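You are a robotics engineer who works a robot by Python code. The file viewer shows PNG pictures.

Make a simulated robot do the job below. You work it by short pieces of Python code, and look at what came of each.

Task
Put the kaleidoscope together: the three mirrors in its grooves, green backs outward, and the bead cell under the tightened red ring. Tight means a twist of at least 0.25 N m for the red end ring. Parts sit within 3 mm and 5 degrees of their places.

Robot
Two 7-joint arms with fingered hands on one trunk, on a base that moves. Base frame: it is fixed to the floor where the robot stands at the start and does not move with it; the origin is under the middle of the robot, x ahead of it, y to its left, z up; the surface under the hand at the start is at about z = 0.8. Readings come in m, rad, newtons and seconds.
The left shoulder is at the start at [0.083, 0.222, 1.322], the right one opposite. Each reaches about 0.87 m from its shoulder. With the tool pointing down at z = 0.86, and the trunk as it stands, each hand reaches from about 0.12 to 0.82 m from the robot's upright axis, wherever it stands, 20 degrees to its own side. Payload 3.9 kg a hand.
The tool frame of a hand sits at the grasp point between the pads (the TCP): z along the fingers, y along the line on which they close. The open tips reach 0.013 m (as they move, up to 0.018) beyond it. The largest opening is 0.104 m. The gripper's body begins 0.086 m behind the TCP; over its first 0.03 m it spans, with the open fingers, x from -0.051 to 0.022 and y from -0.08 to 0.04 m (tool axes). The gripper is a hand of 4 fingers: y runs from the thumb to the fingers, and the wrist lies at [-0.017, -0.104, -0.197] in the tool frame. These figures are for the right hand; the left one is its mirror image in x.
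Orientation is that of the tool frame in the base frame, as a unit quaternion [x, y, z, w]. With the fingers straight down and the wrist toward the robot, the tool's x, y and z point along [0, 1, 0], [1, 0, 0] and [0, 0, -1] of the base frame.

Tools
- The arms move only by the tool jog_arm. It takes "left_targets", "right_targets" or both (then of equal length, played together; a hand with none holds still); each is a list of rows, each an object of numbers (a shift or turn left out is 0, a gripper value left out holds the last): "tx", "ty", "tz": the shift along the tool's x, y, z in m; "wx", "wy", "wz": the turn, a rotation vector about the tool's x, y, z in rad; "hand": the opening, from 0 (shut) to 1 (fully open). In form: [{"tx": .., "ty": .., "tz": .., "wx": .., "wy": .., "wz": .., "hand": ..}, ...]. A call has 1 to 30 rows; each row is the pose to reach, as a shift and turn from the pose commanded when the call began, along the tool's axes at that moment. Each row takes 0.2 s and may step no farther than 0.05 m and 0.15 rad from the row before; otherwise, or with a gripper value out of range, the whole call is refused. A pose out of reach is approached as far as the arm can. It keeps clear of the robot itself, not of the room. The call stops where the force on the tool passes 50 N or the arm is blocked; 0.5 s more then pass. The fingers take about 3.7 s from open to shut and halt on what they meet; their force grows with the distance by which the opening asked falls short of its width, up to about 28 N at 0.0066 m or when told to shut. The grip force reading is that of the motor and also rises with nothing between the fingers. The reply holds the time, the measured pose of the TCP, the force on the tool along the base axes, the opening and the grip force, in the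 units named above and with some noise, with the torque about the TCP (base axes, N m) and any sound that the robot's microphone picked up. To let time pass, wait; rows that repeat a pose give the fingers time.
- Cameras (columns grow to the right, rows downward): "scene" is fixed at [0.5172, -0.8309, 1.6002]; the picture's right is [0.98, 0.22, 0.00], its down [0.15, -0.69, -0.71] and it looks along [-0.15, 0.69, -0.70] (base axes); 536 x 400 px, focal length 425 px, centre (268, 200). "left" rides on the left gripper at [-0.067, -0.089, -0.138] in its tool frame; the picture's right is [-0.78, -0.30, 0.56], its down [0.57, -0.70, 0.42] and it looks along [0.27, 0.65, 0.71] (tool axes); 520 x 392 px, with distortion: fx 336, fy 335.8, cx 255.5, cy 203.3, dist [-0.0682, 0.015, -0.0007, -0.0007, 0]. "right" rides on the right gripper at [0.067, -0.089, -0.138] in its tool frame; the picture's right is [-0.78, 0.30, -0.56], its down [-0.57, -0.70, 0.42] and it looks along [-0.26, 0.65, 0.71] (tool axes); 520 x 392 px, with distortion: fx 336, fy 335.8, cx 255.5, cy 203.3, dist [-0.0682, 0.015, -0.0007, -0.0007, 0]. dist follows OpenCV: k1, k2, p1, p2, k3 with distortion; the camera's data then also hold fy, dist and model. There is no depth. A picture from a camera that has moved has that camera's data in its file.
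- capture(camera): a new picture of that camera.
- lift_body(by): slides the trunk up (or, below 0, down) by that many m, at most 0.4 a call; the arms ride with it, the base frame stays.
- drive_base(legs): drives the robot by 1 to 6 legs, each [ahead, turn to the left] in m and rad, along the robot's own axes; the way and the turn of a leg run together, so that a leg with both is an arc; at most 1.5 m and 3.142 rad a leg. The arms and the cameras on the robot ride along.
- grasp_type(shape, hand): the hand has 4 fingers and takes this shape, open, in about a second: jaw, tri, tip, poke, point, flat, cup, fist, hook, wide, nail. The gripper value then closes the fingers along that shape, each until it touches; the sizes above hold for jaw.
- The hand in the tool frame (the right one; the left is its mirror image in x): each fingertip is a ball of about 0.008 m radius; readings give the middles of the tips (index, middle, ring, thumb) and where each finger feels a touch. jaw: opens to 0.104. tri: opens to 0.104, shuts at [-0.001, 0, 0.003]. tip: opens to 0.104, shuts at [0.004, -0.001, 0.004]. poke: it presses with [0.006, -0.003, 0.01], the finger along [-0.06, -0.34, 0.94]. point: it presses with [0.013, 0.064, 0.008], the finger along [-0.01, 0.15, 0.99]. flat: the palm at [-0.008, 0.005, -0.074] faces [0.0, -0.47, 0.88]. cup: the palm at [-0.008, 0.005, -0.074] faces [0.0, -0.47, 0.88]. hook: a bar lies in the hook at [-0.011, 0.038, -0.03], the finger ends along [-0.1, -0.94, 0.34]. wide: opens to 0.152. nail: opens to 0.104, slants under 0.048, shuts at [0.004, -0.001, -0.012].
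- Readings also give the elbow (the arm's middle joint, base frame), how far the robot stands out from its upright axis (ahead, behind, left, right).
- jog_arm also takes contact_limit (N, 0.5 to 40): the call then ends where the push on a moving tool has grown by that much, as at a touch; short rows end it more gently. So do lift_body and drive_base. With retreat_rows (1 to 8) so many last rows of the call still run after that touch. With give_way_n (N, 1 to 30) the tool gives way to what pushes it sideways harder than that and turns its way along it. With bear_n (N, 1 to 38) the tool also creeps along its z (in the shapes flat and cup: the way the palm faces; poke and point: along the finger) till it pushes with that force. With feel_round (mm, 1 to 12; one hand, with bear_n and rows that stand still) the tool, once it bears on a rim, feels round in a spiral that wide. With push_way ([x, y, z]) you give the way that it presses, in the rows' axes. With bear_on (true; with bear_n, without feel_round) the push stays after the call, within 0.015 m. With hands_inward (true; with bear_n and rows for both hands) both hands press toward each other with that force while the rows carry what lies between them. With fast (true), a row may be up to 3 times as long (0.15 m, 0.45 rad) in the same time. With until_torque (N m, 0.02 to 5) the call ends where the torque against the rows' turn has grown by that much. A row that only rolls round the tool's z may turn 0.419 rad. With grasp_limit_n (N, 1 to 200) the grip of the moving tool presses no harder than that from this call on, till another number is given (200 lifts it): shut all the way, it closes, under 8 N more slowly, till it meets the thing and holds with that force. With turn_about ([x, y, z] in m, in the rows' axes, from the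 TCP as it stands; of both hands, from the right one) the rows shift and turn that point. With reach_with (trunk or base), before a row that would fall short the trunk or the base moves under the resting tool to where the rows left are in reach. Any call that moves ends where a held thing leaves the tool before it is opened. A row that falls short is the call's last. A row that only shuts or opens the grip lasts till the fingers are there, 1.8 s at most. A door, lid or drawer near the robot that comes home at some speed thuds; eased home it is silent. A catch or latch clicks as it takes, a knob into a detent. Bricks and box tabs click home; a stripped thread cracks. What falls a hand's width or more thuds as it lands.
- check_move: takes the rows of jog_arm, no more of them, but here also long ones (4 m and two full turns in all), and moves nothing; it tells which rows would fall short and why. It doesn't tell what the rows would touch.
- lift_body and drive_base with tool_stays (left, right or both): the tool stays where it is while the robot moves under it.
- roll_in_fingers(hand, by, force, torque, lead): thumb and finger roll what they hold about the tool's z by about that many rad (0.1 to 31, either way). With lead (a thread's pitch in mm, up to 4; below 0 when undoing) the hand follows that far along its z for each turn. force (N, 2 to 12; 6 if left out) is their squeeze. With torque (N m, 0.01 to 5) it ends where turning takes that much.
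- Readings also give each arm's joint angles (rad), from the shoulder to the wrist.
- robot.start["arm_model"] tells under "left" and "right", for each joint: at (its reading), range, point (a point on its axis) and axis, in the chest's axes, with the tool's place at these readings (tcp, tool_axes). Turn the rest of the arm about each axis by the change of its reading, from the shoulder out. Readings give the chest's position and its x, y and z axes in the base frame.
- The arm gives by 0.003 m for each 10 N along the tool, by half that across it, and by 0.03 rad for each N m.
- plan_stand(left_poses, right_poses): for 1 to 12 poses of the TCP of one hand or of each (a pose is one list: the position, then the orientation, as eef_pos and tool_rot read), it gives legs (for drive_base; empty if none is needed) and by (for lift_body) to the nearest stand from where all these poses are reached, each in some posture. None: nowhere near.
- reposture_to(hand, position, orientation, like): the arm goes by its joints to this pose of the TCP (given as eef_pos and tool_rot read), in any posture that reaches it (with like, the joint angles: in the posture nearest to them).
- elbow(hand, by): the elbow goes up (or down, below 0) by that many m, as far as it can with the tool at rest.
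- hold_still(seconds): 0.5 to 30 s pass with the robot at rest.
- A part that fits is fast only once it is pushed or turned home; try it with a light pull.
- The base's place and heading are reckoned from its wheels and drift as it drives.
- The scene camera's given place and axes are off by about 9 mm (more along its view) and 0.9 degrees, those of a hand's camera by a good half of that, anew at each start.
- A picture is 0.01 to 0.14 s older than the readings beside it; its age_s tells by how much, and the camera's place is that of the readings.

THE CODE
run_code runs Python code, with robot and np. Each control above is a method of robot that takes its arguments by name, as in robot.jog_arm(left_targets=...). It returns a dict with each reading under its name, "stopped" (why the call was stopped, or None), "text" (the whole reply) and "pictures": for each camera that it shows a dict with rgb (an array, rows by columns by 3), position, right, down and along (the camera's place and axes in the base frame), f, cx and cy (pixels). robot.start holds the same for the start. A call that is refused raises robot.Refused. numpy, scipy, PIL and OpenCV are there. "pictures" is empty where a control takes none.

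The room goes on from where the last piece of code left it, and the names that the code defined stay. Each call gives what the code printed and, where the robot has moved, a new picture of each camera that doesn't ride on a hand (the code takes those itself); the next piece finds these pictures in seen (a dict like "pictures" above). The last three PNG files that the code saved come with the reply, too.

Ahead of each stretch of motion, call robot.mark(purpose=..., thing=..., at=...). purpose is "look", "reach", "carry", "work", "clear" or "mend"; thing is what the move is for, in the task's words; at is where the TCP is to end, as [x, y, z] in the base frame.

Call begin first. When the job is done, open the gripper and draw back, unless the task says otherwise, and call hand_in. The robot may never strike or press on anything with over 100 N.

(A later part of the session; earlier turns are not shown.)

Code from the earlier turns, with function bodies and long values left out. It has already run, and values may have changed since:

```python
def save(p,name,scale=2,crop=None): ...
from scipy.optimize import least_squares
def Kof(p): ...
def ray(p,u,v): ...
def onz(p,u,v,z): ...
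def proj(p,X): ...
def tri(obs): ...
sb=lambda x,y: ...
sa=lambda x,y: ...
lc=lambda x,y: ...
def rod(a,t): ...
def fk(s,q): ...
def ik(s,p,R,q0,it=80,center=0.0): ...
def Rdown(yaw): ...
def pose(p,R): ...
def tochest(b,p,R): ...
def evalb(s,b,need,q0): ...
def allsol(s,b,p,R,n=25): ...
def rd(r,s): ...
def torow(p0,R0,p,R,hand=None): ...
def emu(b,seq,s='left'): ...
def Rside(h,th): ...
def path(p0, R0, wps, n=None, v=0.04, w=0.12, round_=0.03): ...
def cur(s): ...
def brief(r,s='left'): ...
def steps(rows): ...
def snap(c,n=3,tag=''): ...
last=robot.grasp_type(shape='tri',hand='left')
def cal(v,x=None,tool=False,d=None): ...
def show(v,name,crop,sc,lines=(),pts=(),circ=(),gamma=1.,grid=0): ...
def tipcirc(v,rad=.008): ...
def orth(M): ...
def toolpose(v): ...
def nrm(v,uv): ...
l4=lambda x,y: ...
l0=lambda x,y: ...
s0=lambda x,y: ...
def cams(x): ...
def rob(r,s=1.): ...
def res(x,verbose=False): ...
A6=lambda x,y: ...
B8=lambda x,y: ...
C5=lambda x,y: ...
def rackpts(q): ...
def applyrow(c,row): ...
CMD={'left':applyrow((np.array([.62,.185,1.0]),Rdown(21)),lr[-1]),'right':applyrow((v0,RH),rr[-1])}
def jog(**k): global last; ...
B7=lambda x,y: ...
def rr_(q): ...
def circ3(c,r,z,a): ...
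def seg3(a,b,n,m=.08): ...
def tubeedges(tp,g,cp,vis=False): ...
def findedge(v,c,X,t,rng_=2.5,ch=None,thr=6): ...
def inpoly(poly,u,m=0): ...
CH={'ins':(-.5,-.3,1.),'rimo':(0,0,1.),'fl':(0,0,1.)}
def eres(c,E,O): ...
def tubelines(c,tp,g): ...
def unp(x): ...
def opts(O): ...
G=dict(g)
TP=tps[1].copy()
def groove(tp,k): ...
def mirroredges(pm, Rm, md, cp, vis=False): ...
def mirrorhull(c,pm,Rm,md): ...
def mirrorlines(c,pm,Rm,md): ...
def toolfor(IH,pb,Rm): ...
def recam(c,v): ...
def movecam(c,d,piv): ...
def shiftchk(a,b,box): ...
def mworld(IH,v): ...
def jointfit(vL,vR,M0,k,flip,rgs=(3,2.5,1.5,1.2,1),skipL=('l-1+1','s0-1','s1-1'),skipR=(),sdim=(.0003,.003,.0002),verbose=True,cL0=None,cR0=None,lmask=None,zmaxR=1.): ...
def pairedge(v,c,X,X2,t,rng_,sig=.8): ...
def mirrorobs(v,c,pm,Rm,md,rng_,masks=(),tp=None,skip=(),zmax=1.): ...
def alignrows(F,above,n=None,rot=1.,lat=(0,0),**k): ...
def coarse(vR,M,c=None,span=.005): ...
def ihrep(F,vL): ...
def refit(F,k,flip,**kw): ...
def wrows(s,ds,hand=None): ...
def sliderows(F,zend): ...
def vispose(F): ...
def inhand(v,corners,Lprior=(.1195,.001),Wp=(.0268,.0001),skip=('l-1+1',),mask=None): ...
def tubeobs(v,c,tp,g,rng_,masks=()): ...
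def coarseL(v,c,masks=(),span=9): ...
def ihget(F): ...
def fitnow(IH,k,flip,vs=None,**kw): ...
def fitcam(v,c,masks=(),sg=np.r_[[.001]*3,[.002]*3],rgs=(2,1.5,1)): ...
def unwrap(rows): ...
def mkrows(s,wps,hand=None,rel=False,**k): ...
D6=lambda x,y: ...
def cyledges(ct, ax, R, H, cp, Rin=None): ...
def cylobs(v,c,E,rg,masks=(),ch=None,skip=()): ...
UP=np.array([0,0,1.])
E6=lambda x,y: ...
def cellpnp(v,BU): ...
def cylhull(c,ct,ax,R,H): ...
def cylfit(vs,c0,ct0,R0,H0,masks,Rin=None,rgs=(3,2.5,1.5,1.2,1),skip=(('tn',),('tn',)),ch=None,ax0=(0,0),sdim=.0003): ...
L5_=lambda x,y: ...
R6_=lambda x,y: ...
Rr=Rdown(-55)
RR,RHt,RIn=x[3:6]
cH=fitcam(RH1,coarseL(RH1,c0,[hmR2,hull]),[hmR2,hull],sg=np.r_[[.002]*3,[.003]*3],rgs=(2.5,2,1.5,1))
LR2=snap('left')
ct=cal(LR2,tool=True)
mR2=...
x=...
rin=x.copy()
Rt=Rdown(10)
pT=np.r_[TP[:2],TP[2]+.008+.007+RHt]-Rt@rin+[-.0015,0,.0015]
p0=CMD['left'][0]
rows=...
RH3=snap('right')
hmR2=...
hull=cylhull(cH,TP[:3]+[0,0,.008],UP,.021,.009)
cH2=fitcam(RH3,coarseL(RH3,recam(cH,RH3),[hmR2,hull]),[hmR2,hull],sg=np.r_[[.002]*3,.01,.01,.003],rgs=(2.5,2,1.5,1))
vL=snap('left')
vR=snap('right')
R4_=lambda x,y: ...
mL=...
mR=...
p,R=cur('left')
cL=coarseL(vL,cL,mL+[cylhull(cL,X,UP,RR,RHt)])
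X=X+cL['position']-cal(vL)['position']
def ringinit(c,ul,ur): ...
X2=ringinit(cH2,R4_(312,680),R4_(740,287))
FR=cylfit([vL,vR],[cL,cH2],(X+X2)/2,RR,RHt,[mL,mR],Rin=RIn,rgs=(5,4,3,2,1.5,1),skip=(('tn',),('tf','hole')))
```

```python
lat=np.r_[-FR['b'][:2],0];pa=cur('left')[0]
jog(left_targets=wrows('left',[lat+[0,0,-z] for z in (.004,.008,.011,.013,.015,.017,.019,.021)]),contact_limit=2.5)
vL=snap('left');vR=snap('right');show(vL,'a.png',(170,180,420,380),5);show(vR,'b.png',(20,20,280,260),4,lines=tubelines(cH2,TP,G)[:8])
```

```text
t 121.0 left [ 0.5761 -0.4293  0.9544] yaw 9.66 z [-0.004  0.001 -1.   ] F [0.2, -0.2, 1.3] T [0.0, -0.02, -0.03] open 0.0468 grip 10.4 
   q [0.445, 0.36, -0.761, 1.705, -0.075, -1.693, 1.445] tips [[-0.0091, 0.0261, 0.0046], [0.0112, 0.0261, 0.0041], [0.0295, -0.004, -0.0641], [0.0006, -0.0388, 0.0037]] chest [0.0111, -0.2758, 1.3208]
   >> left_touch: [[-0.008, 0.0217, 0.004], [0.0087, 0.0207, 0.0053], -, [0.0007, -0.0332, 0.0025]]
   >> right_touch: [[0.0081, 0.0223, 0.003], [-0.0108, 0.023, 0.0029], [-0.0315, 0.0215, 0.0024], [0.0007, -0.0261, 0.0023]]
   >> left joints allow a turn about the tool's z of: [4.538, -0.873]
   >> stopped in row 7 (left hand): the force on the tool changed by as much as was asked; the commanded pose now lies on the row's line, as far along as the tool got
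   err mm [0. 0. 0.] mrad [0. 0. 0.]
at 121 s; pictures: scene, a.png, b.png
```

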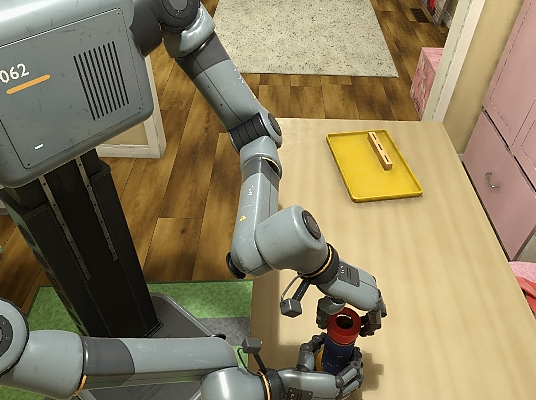

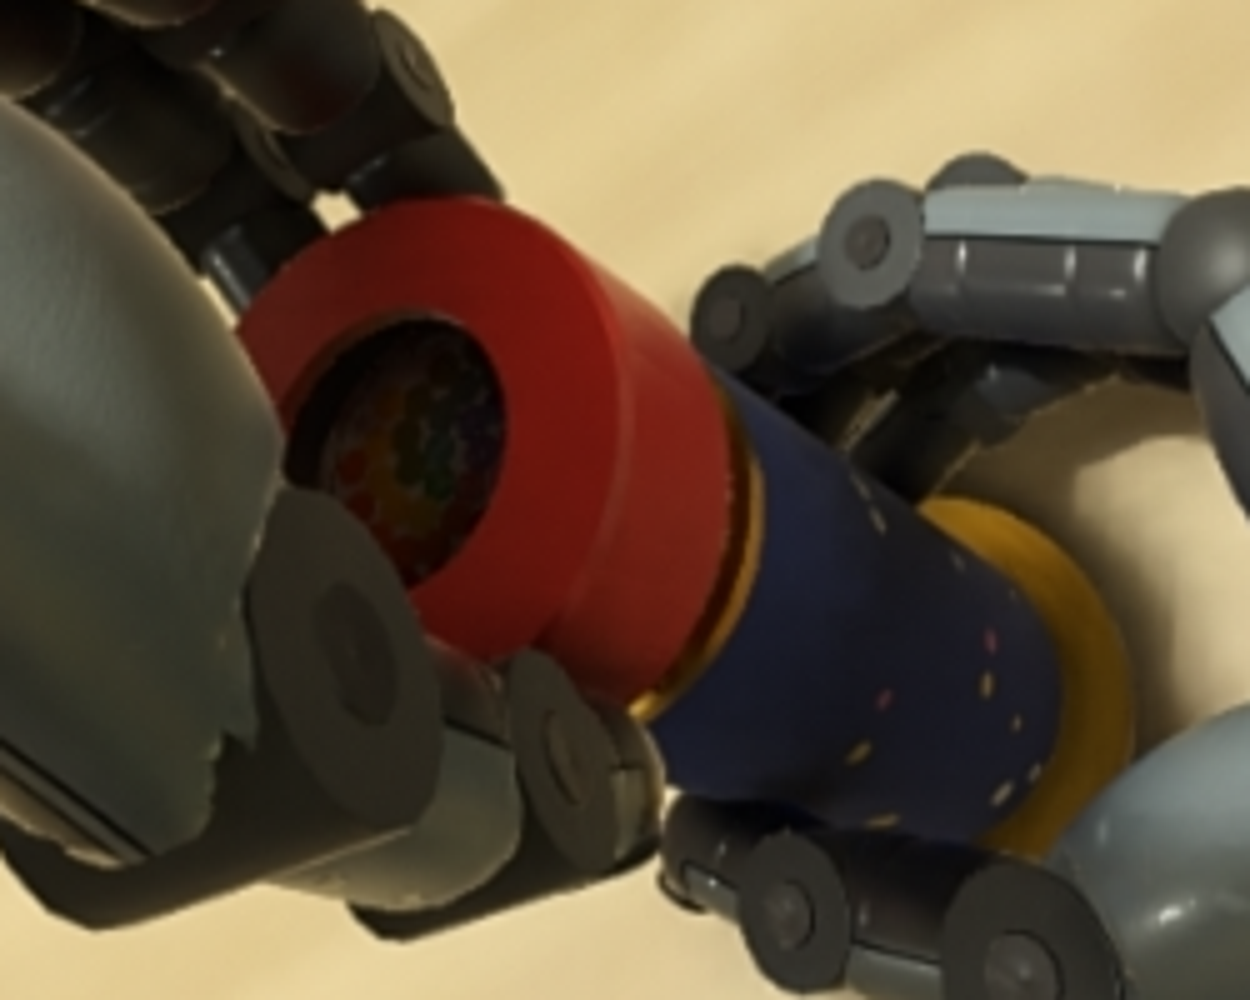

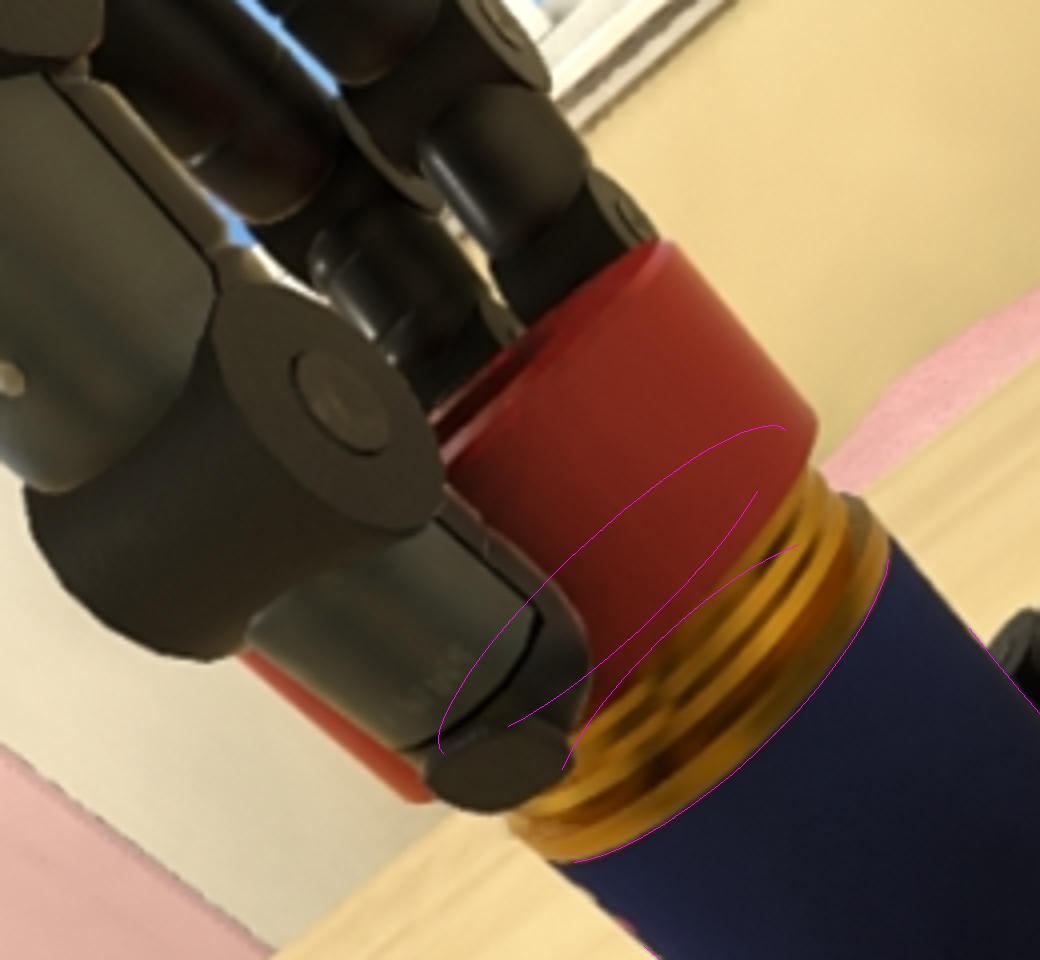

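```python
mR=[[R4_(*p) for p in[(0,100),(330,290),(440,420),(450,480),(585,620),(590,720),(570,790),(500,820),(425,790),(400,745),(240,640),(190,670),(0,520)]],hmR2]
mL[1]=[L5_(*p) for p in[(655,795),(850,820),(1040,850),(1130,750),(1250,700),(1250,1000),(655,1000)]]
cL=movecam(cal(vL),np.r_[.0015,0,-.002,0,0,0],TP[:3]);X=TP[:3]+[0,0,.0195]
cL=coarseL(vL,cL,mL+[cylhull(cL,X,UP,RR,RHt)])
FR=cylfit([vL,vR],[cL,FR['cs'][1]],X,.028,.0213,[mL,mR],Rin=.015,rgs=(5,4,3,2,1.5,1),skip=(('tn',),('tn','hole')),sdim=.0001)
def ringintool(F):
    p,R=vispose(F);return R.T@(F['M'][0]-p),R.T@(np.r_[TP[:2],p[2]]-p),R.T@UP,p
print(ringintool(FR))
```

```text
coarseL [19.1  1.5  1. ]
bottom off rim centre mm [-1.63  0.18 -1.34] tilt deg [-3.05 -0.09] R,H 27.75 21.49 0.014977926406430368 
 sd [0.17 0.12 0.12 3.03 3.18 0.06 0.09 0.07] cams [  0.3   0.5  -1.2   4.8 -11.6   0.1  -0.   -0.    0.   -0.2   0.3  -0. ]
(array([ 0.0016, -0.0052, -0.0084]), array([ 0.0009, -0.0026, -0.    ]), array([ 0.0045,  0.0082, -1.    ]), array([ 0.5785, -0.4282,  0.9518]))
at 121 s; pictures: a.png, b.png
```

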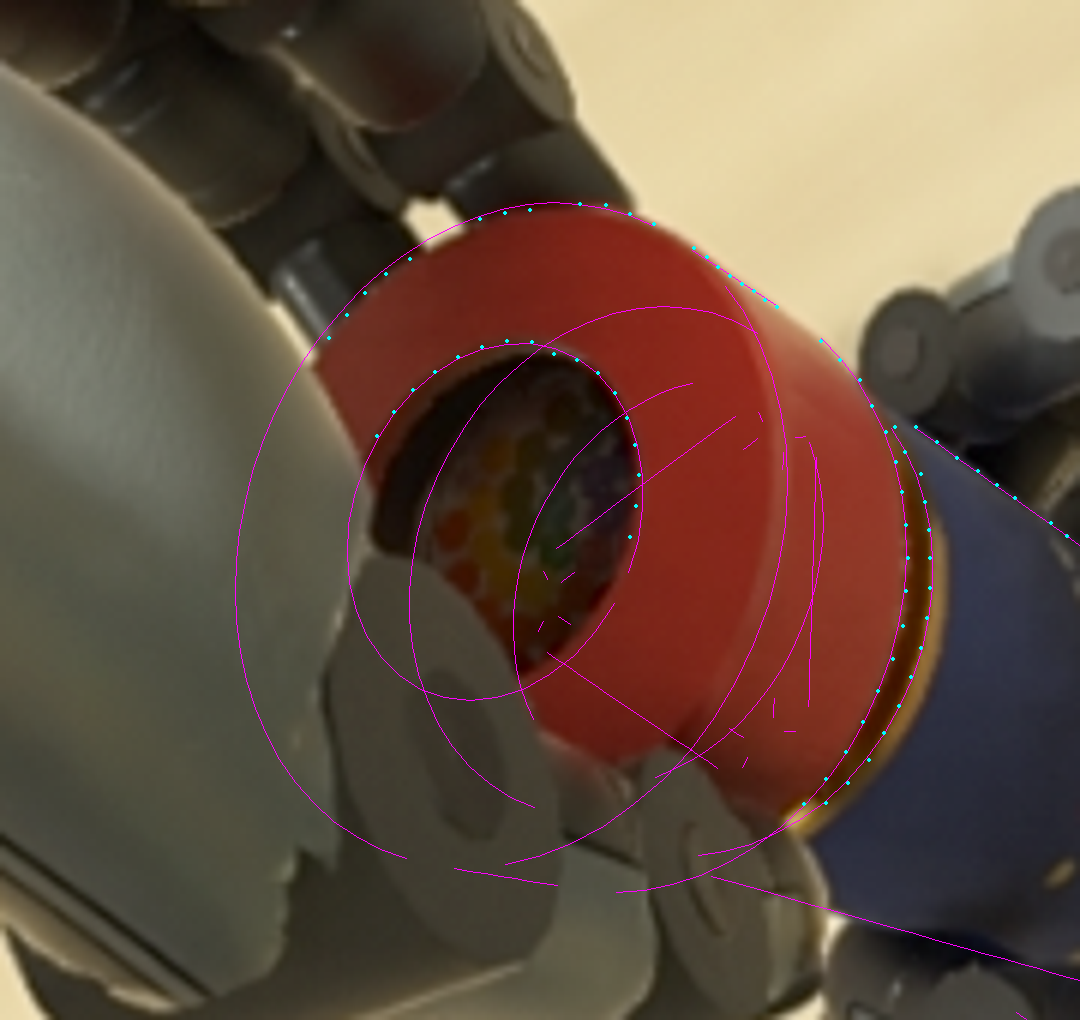

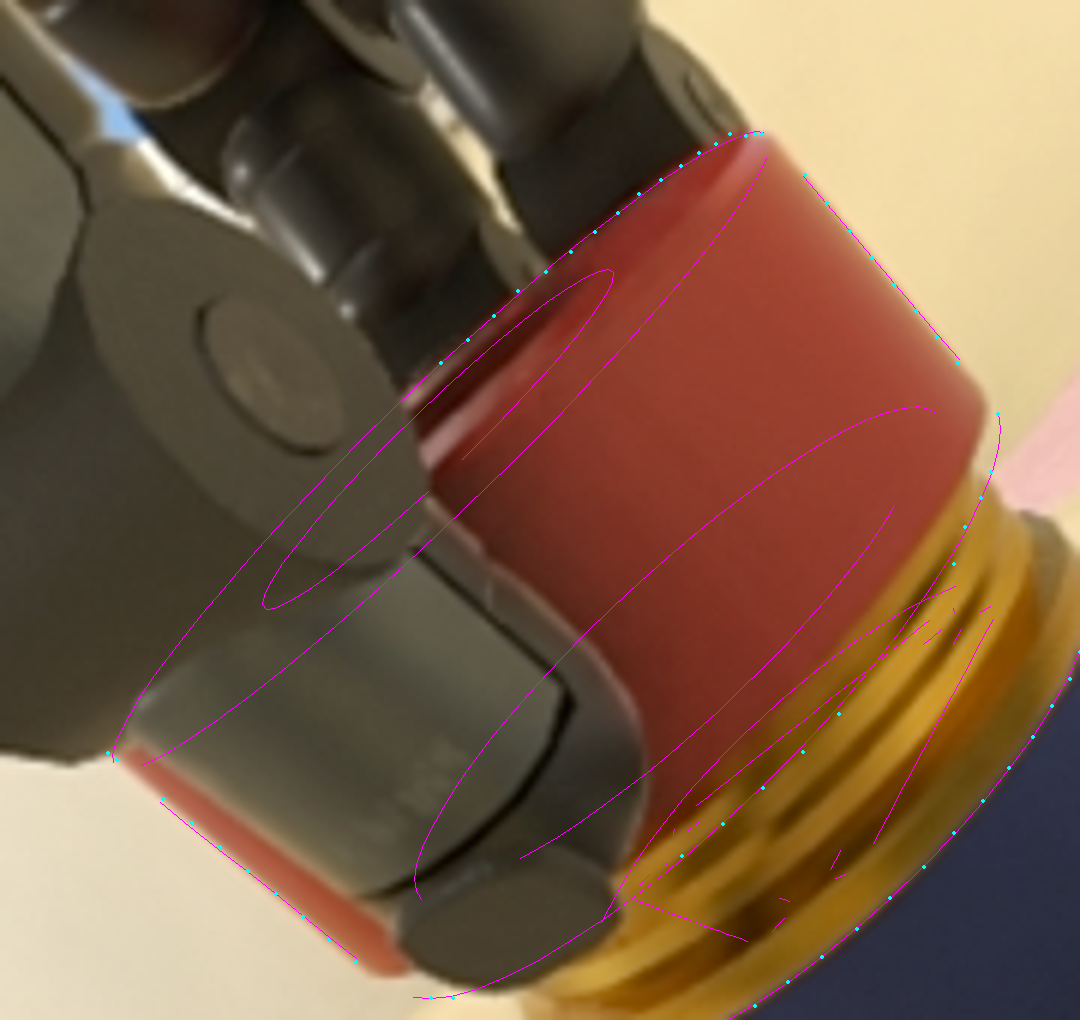

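```python
CH['col']=(-.5,0,2.);RED={k:(.8,-2,.4) for k in('tf','tn','bn','s1','s-1')};RED['tf']=(1.5,-2,.4)
X=TP[:3]+[0,0,.0215];cL=movecam(cal(vL),np.r_[.0015,0,-.002,0,0,0],TP[:3]);hull=cylhull(cL,X,UP,RR,RHt)
cL=fitcam(vL,cL,mL+[hull],sg=np.r_[[.002]*3,[.003]*3],rgs=(4,3,2,1))
FR=cylfit([vL,vR],[cL,FR['cs'][1]],X,.028,.0213,[mL,mR],Rin=.015,rgs=(3,3,2,1.5,1),skip=(('tn',),('tn','hole')),sdim=.0001,ch=RED)
print(ringintool(FR))
```

```text
cam moved [ 2.16  1.94 -3.02  0.94 -6.43  0.  ]
bottom off rim centre mm [ 0.71  1.6  -1.13] tilt deg [-0.6  -0.24] R,H 27.9 21.45 0.014935207825032108 
 sd [0.2  0.16 0.14 3.34 3.5  0.09 0.08 0.06] cams [ 0.1 -0.8  4.7  0.4  8.  -0.1  0.4  0.4 -0.7 -0.9  0.1  0. ]
(array([ 0.0025, -0.0032, -0.0063]), array([ 0.0011, -0.0039,  0.    ]), array([ 0.0033, -0.0054, -1.    ]), array([ 0.5798, -0.4282,  0.954 ]))
at 121 s; pictures: a.png, b.png
```

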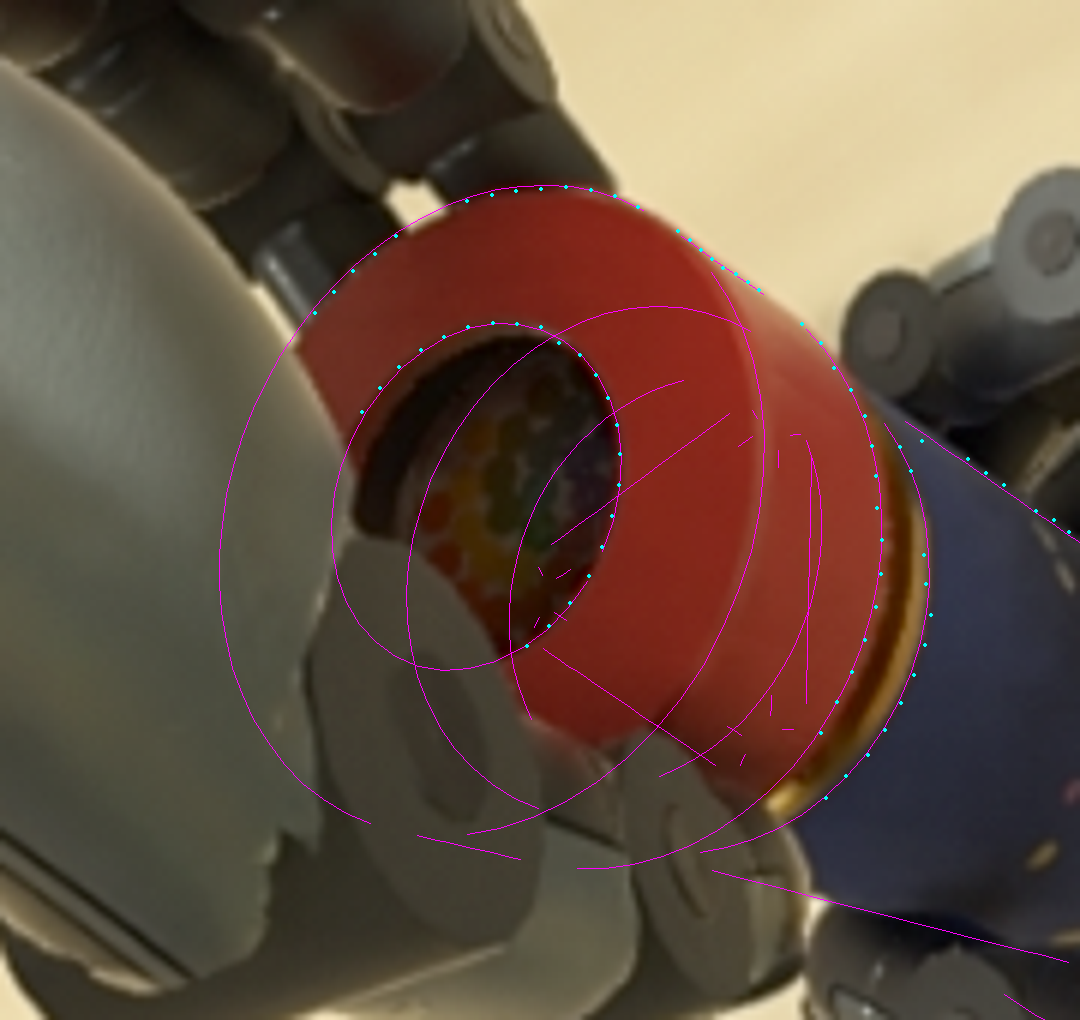

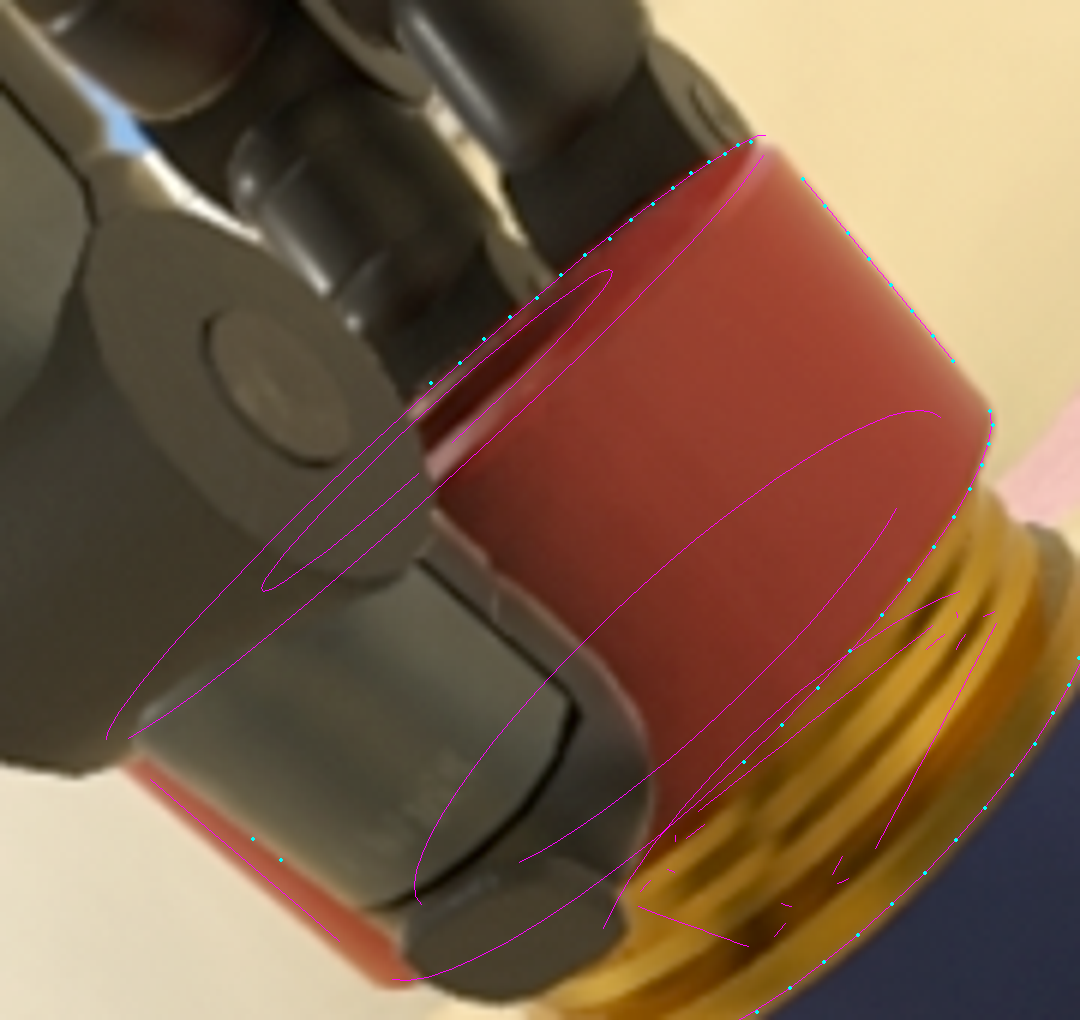

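```python
def ringR(v,z0,masks=(),rgs=(3,2,1.5,1),name='b.png',c0=None):
    hull=cylhull(cH2,TP[:3]+[0,0,z0+.0214],UP,.0285,.022)
    c=fitcam(v,recam(c0 or cH2,v),[hmR2,hull]+list(masks),sg=np.r_[[.001]*3,.004,.004,.002],rgs=(3,2,1))
    def un(x):
        ax=np.r_[x[3:5],1];ax/=np.linalg.norm(ax);return TP[:3]+x[:3]+ax*.0214,ax,.028,.0214
    x=np.r_[0,0,z0,0,0]
    for rg in rgs:
        O=cylobs(v,c,cyledges(*un(x),c['position']),rg,[hmR2]+list(masks),RED,('tn',))
        x=least_squares(lambda x:np.r_[rob(eres(c,cyledges(*un(x),c['position']),O)/.4,1+rg),x[:2]/.002,x[3:]/.05],x,x_scale=.001).x
    print('ring bottom off rim mm',(x[:3]*1e3).round(2),'tilt deg',np.degrees(x[3:]).round(2))
    show(v,name,(50,50,280,270),5,lines=tubelines(c,TP,G)[3:8]+[proj(c,X) for X,t in cyledges(*un(x),c['position']).values()],pts=opts(O),gamma=.75);return x,c
xr,cc=ringR(vR,-.001,mR[:1])
```

```text
cam moved [-0.08 -0.12  0.29 -0.3  -0.46 -0.  ]
ring bottom off rim mm [ 4.41  2.65 -1.91] tilt deg [-1.41 -1.48]
at 121 s; pictures: b.png
```

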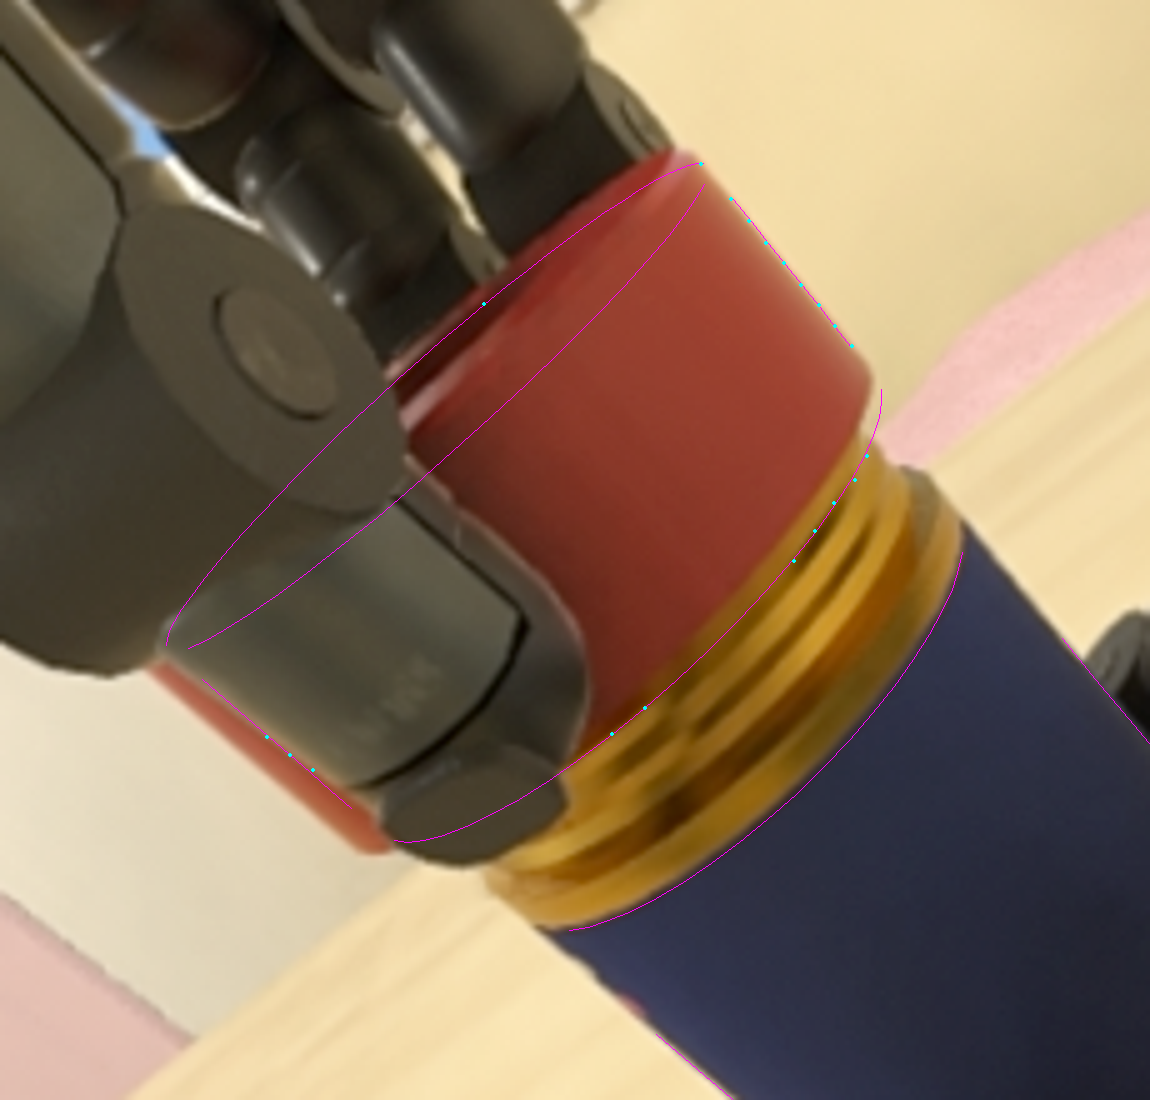

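```python
def redimg(v):
    a=v['rgb'].astype(float);r=(a[...,0]-1.45*a[...,1]+.45*a[...,2])/(a[...,0]+25);m=np.clip((r-.12)/.3,0,1)*255
    return dict(rgb=np.repeat(m[...,None],3,2).astype(np.uint8))
def ringR(v,b0,masks=(),rgs=(4,3,2,1.5),name='b.png',c0=None):
    hull=cylhull(cH2,TP[:3]+b0+[0,0,.0214],UP,.0285,.022)
    c=fitcam(v,recam(c0 or cH2,v),[hmR2,hull]+list(masks),sg=np.r_[[.001]*3,.004,.004,.002],rgs=(3,2,1))
    def un(x):
        ax=np.r_[x[3:5],1];ax/=np.linalg.norm(ax);return TP[:3]+x[:3]+ax*.0214,ax,.028,.0214
    x=np.r_[b0,0,0];vr=redimg(v)
    for rg in rgs+(1.,):
        E=cyledges(*un(x),c['position']);O=cylobs(vr,c,E,rg,[hmR2]+list(masks),None,('tn',))
        if rg<=2:O.update(cylobs(v,c,E,2,[hmR2]+list(masks),None,('tn','tf','bn')))
        x=least_squares(lambda x:np.r_[rob(eres(c,cyledges(*un(x),c['position']),O)/.4,1+rg),x[:2]/.002,x[3:]/.05],x,x_scale=.001).x
    print('ring bottom off rim mm',(x[:3]*1e3).round(2),'tilt deg',np.degrees(x[3:]).round(2))
    show(v,name,(50,50,280,270),5,lines=tubelines(c,TP,G)[3:8]+[proj(c,X) for X,t in cyledges(*un(x),c['position']).values()],pts=opts(O),gamma=.75);return x,c
RR,RHt=.028,.0214
b0=ringinit(cc,(50+365/5,50+856/5),(50+875/5,50+372/5))-TP[:3]-[0,0,RHt];print(b0)
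xr,cc=ringR(vR,b0,mR[:1],rgs=(2.5,2,1.5))
```

```text
[-0.001   0.0006 -0.0006]
cam moved [-0.08 -0.12  0.29 -0.3  -0.46 -0.  ]
ring bottom off rim mm [-0.99  0.49 -0.11] tilt deg [-0.26  1.11]
at 121 s; pictures: b.png
```

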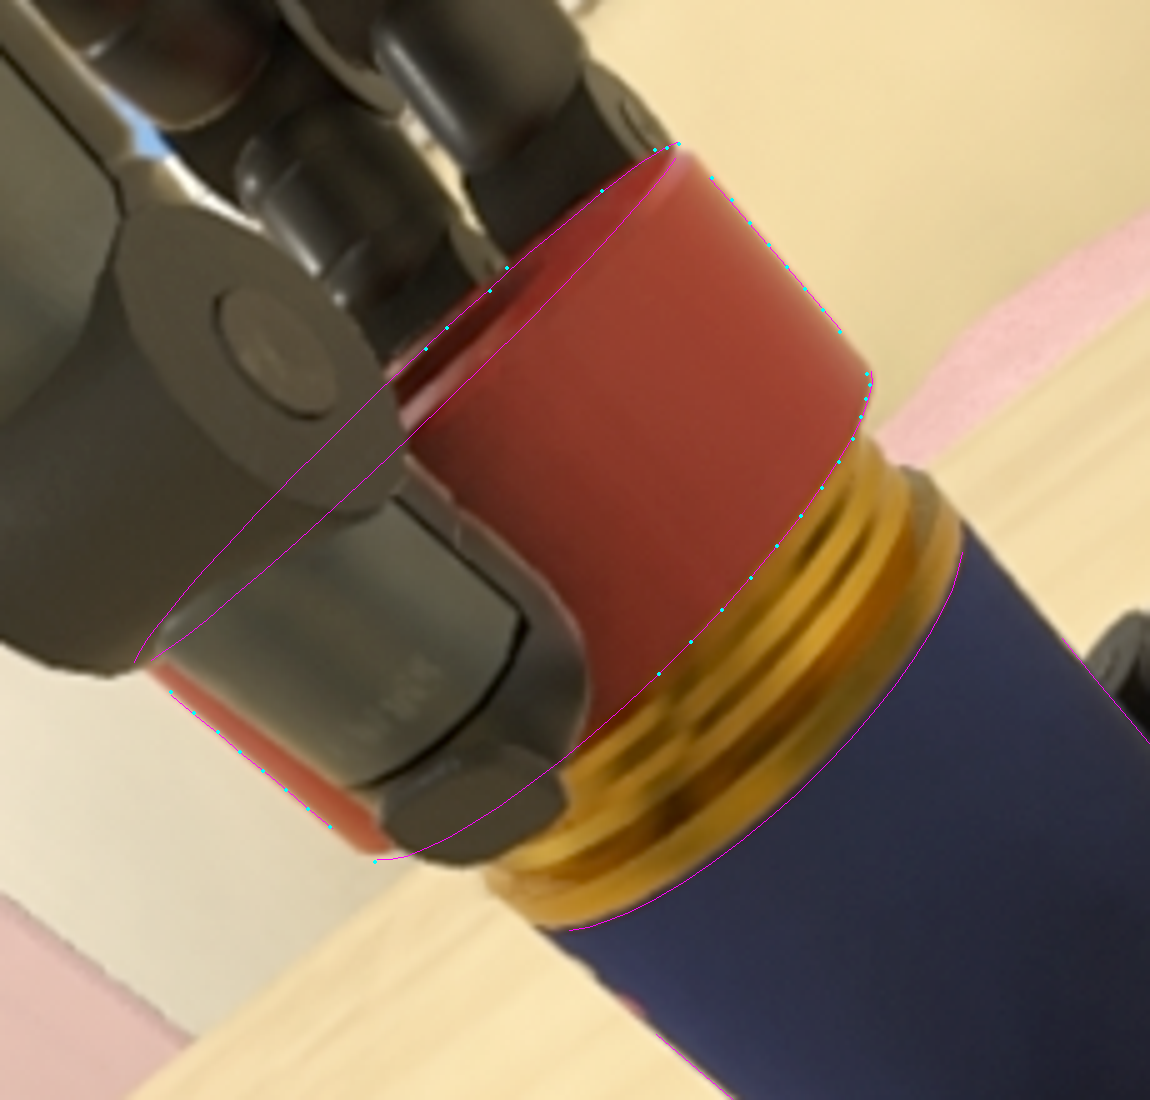

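```python
lat=np.r_[-xr[:2]*1.1,0]
jog(left_targets=wrows('left',[lat+[0,0,-z] for z in (-.0006,0.0005,.002,.0035,.005,.0065)]),contact_limit=2.5)
vL=snap('left');vR=snap('right');show(vR,'a.png',(50,50,280,270),5,gamma=.75)
```

```text
t 122.5 left [ 0.5765 -0.4293  0.9543] yaw 9.66 z [-0.004  0.001 -1.   ] F [-0.3, 0.1, 1.0] T [0.0, -0.01, 0.02] open 0.0463 grip 10.4 
   q [0.445, 0.36, -0.761, 1.703, -0.075, -1.691, 1.445] tips [[-0.0091, 0.0261, 0.0046], [0.0112, 0.0261, 0.0041], [0.0295, -0.004, -0.0641], [0.0001, -0.039, 0.0037]] chest [0.0111, -0.2757, 1.3208]
   >> left_touch: [[-0.0079, 0.021, 0.0036], [0.0093, 0.0206, 0.0035], -, [-0.0006, -0.0323, 0.0027]]
   >> right_touch: [[0.009, 0.0231, 0.0031], [-0.0109, 0.023, 0.0033], [-0.0312, 0.022, 0.0022], [-0.0004, -0.0263, 0.0021]]
   >> left joints allow a turn about the tool's z of: [4.538, -0.873]
   >> stopped in row 5 (left hand): the force on the tool changed by as much as was asked; the commanded pose now lies on the row's line, as far along as the tool got
   err mm [0. 0. 0.] mrad [0. 0. 0.]
at 122 s; pictures: scene, a.png
```

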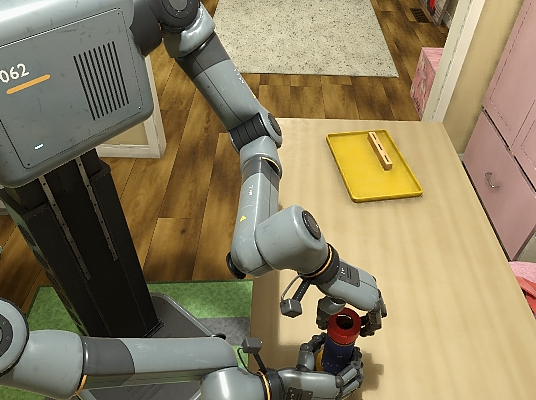

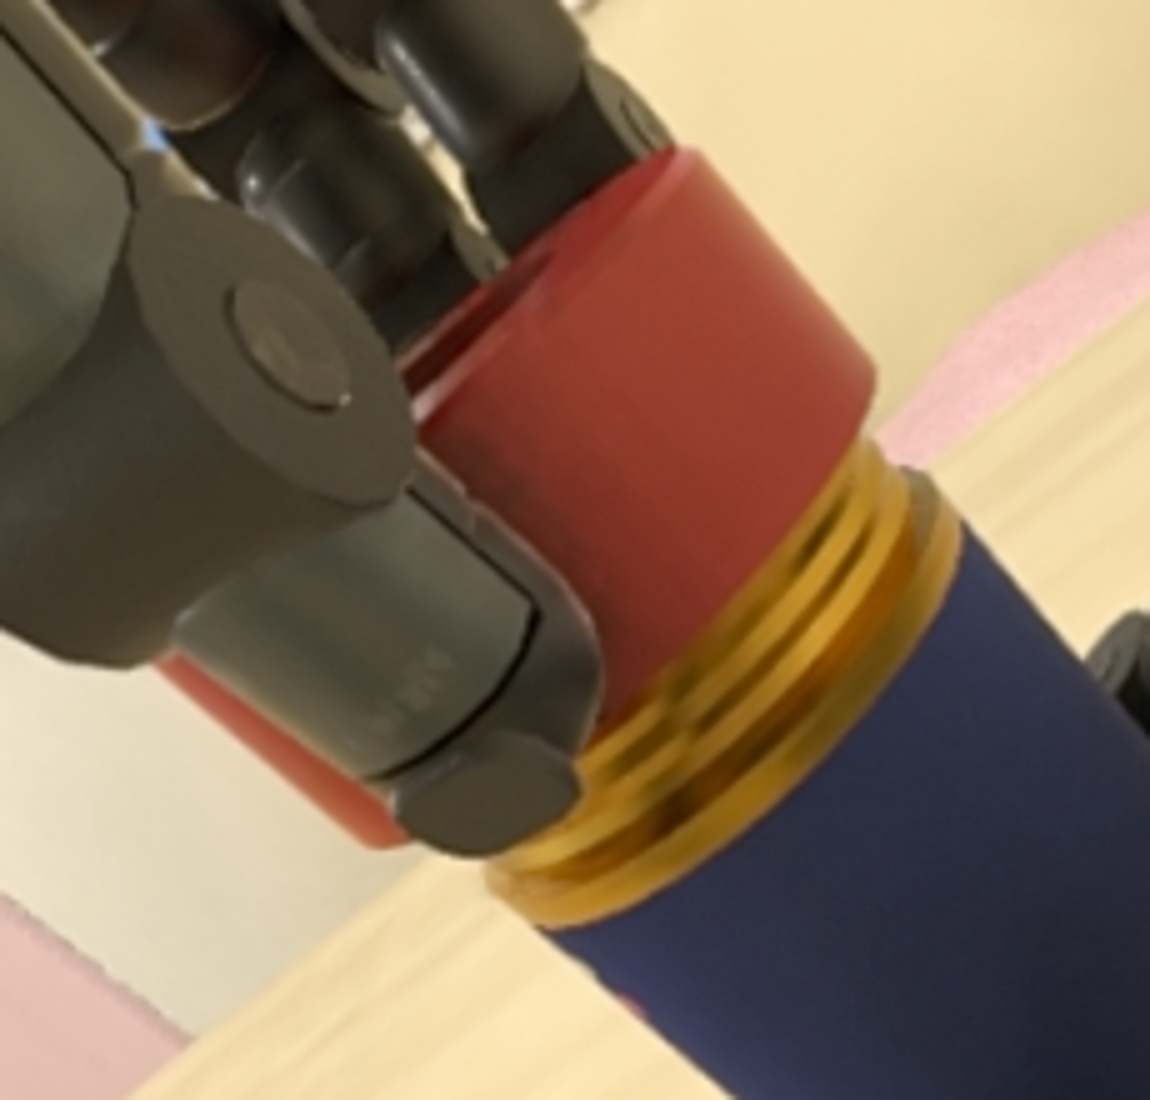

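```python
mk=[np.array(mR[0])+[2.5,-2]]
xr,cc=ringR(vR,xr[:3]+[.0003,-.0003,0],mk,rgs=(2.5,2,1.5))
show(vL,'a.png',(170,180,420,380),5,gamma=.7);print(last['right_wrist_force'],last['right_ft_torque'])
```

```text
cam moved [ 0.01  0.08 -0.73  0.69 -4.09 -0.  ]
ring bottom off rim mm [-0.29  0.61 -0.52] tilt deg [-1.29 -0.54]
[0.4, 0.4, -0.2] [-0.07, -0.09, -0.02]
at 122 s; pictures: b.png, a.png
```

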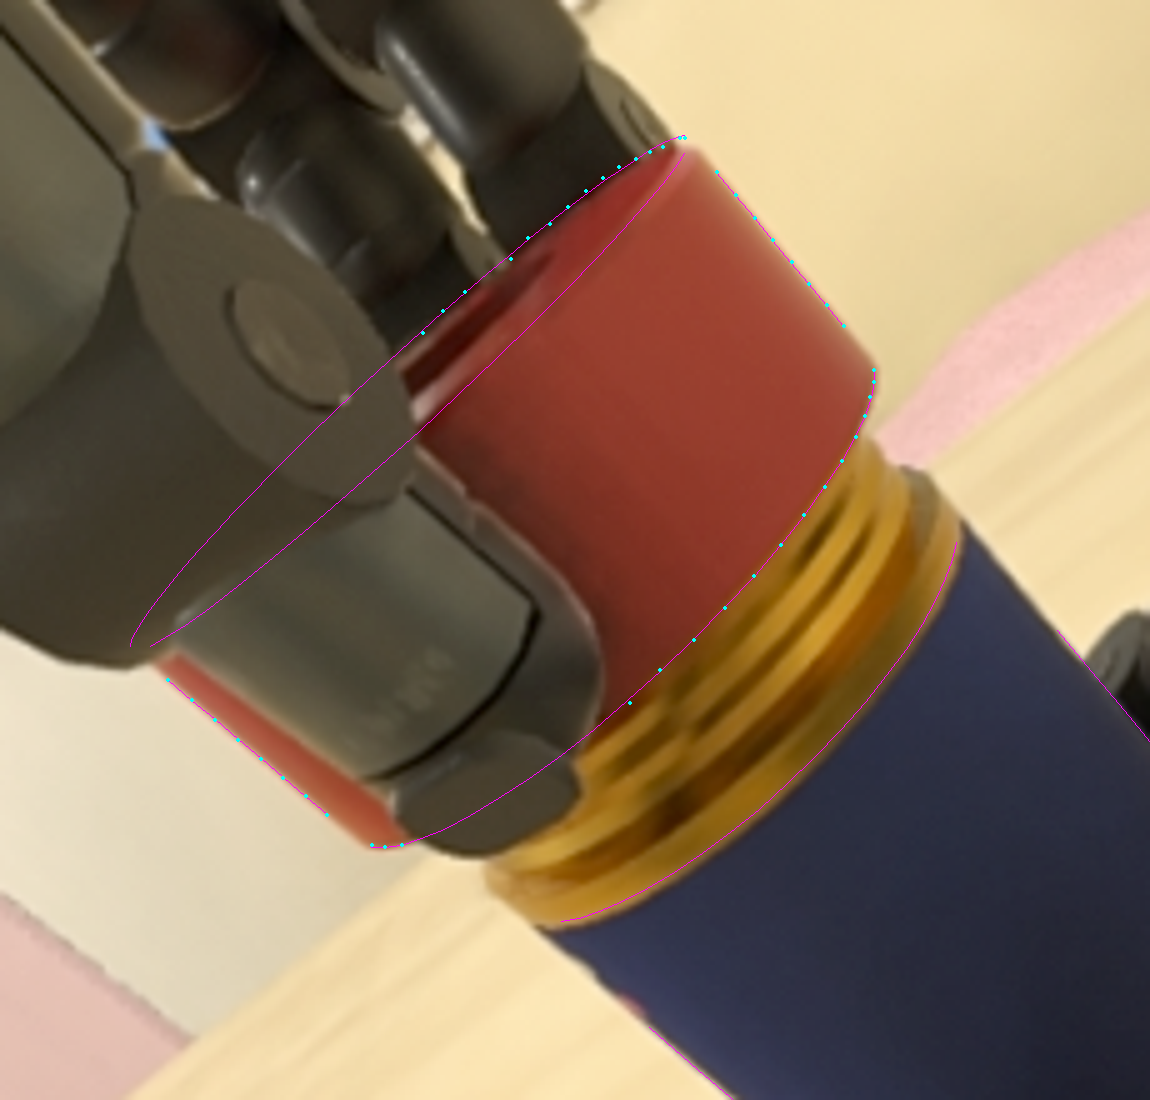

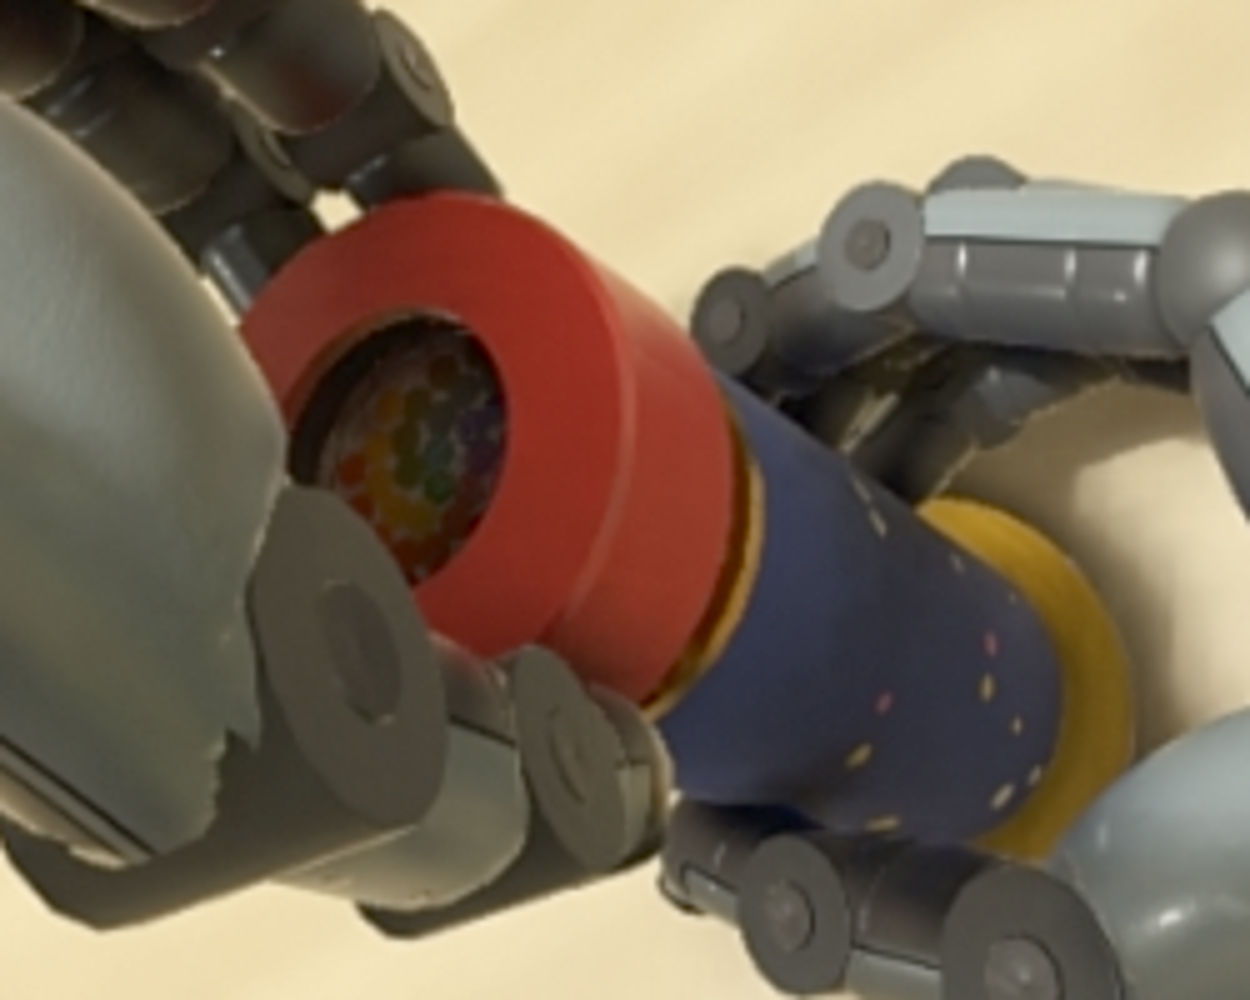

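```python
vR=snap('right');vL=snap('left');vS=snap('scene')
save(vR,'a.png',2);save(vL,'b.png',2);save(vS,'c.png',2)
print(G)
```

```text
{'Ri': np.float64(0.02112943240412511), 'Ro': np.float64(0.02358432875612857), 'hi': np.float64(0.013914416664133731), 'dw': np.float64(0.012828029038402178), 'hl': np.float64(0.013907421925638607), 'gw': np.float64(0.003581184176814226), 'lip': np.float64(0.0095196392367035), 'Rb': np.float64(0.024897395424124565), 'hc': np.float64(0.014491850617083349), 'Rc': np.float64(0.024644853159188896), 'hb': np.float64(0.13001895609909073), 'Rf': np.float64(0.034012144221298564), 'hf': np.float64(0.13993702473910255)}
at 122 s; pictures: a.png, b.png, c.png
```

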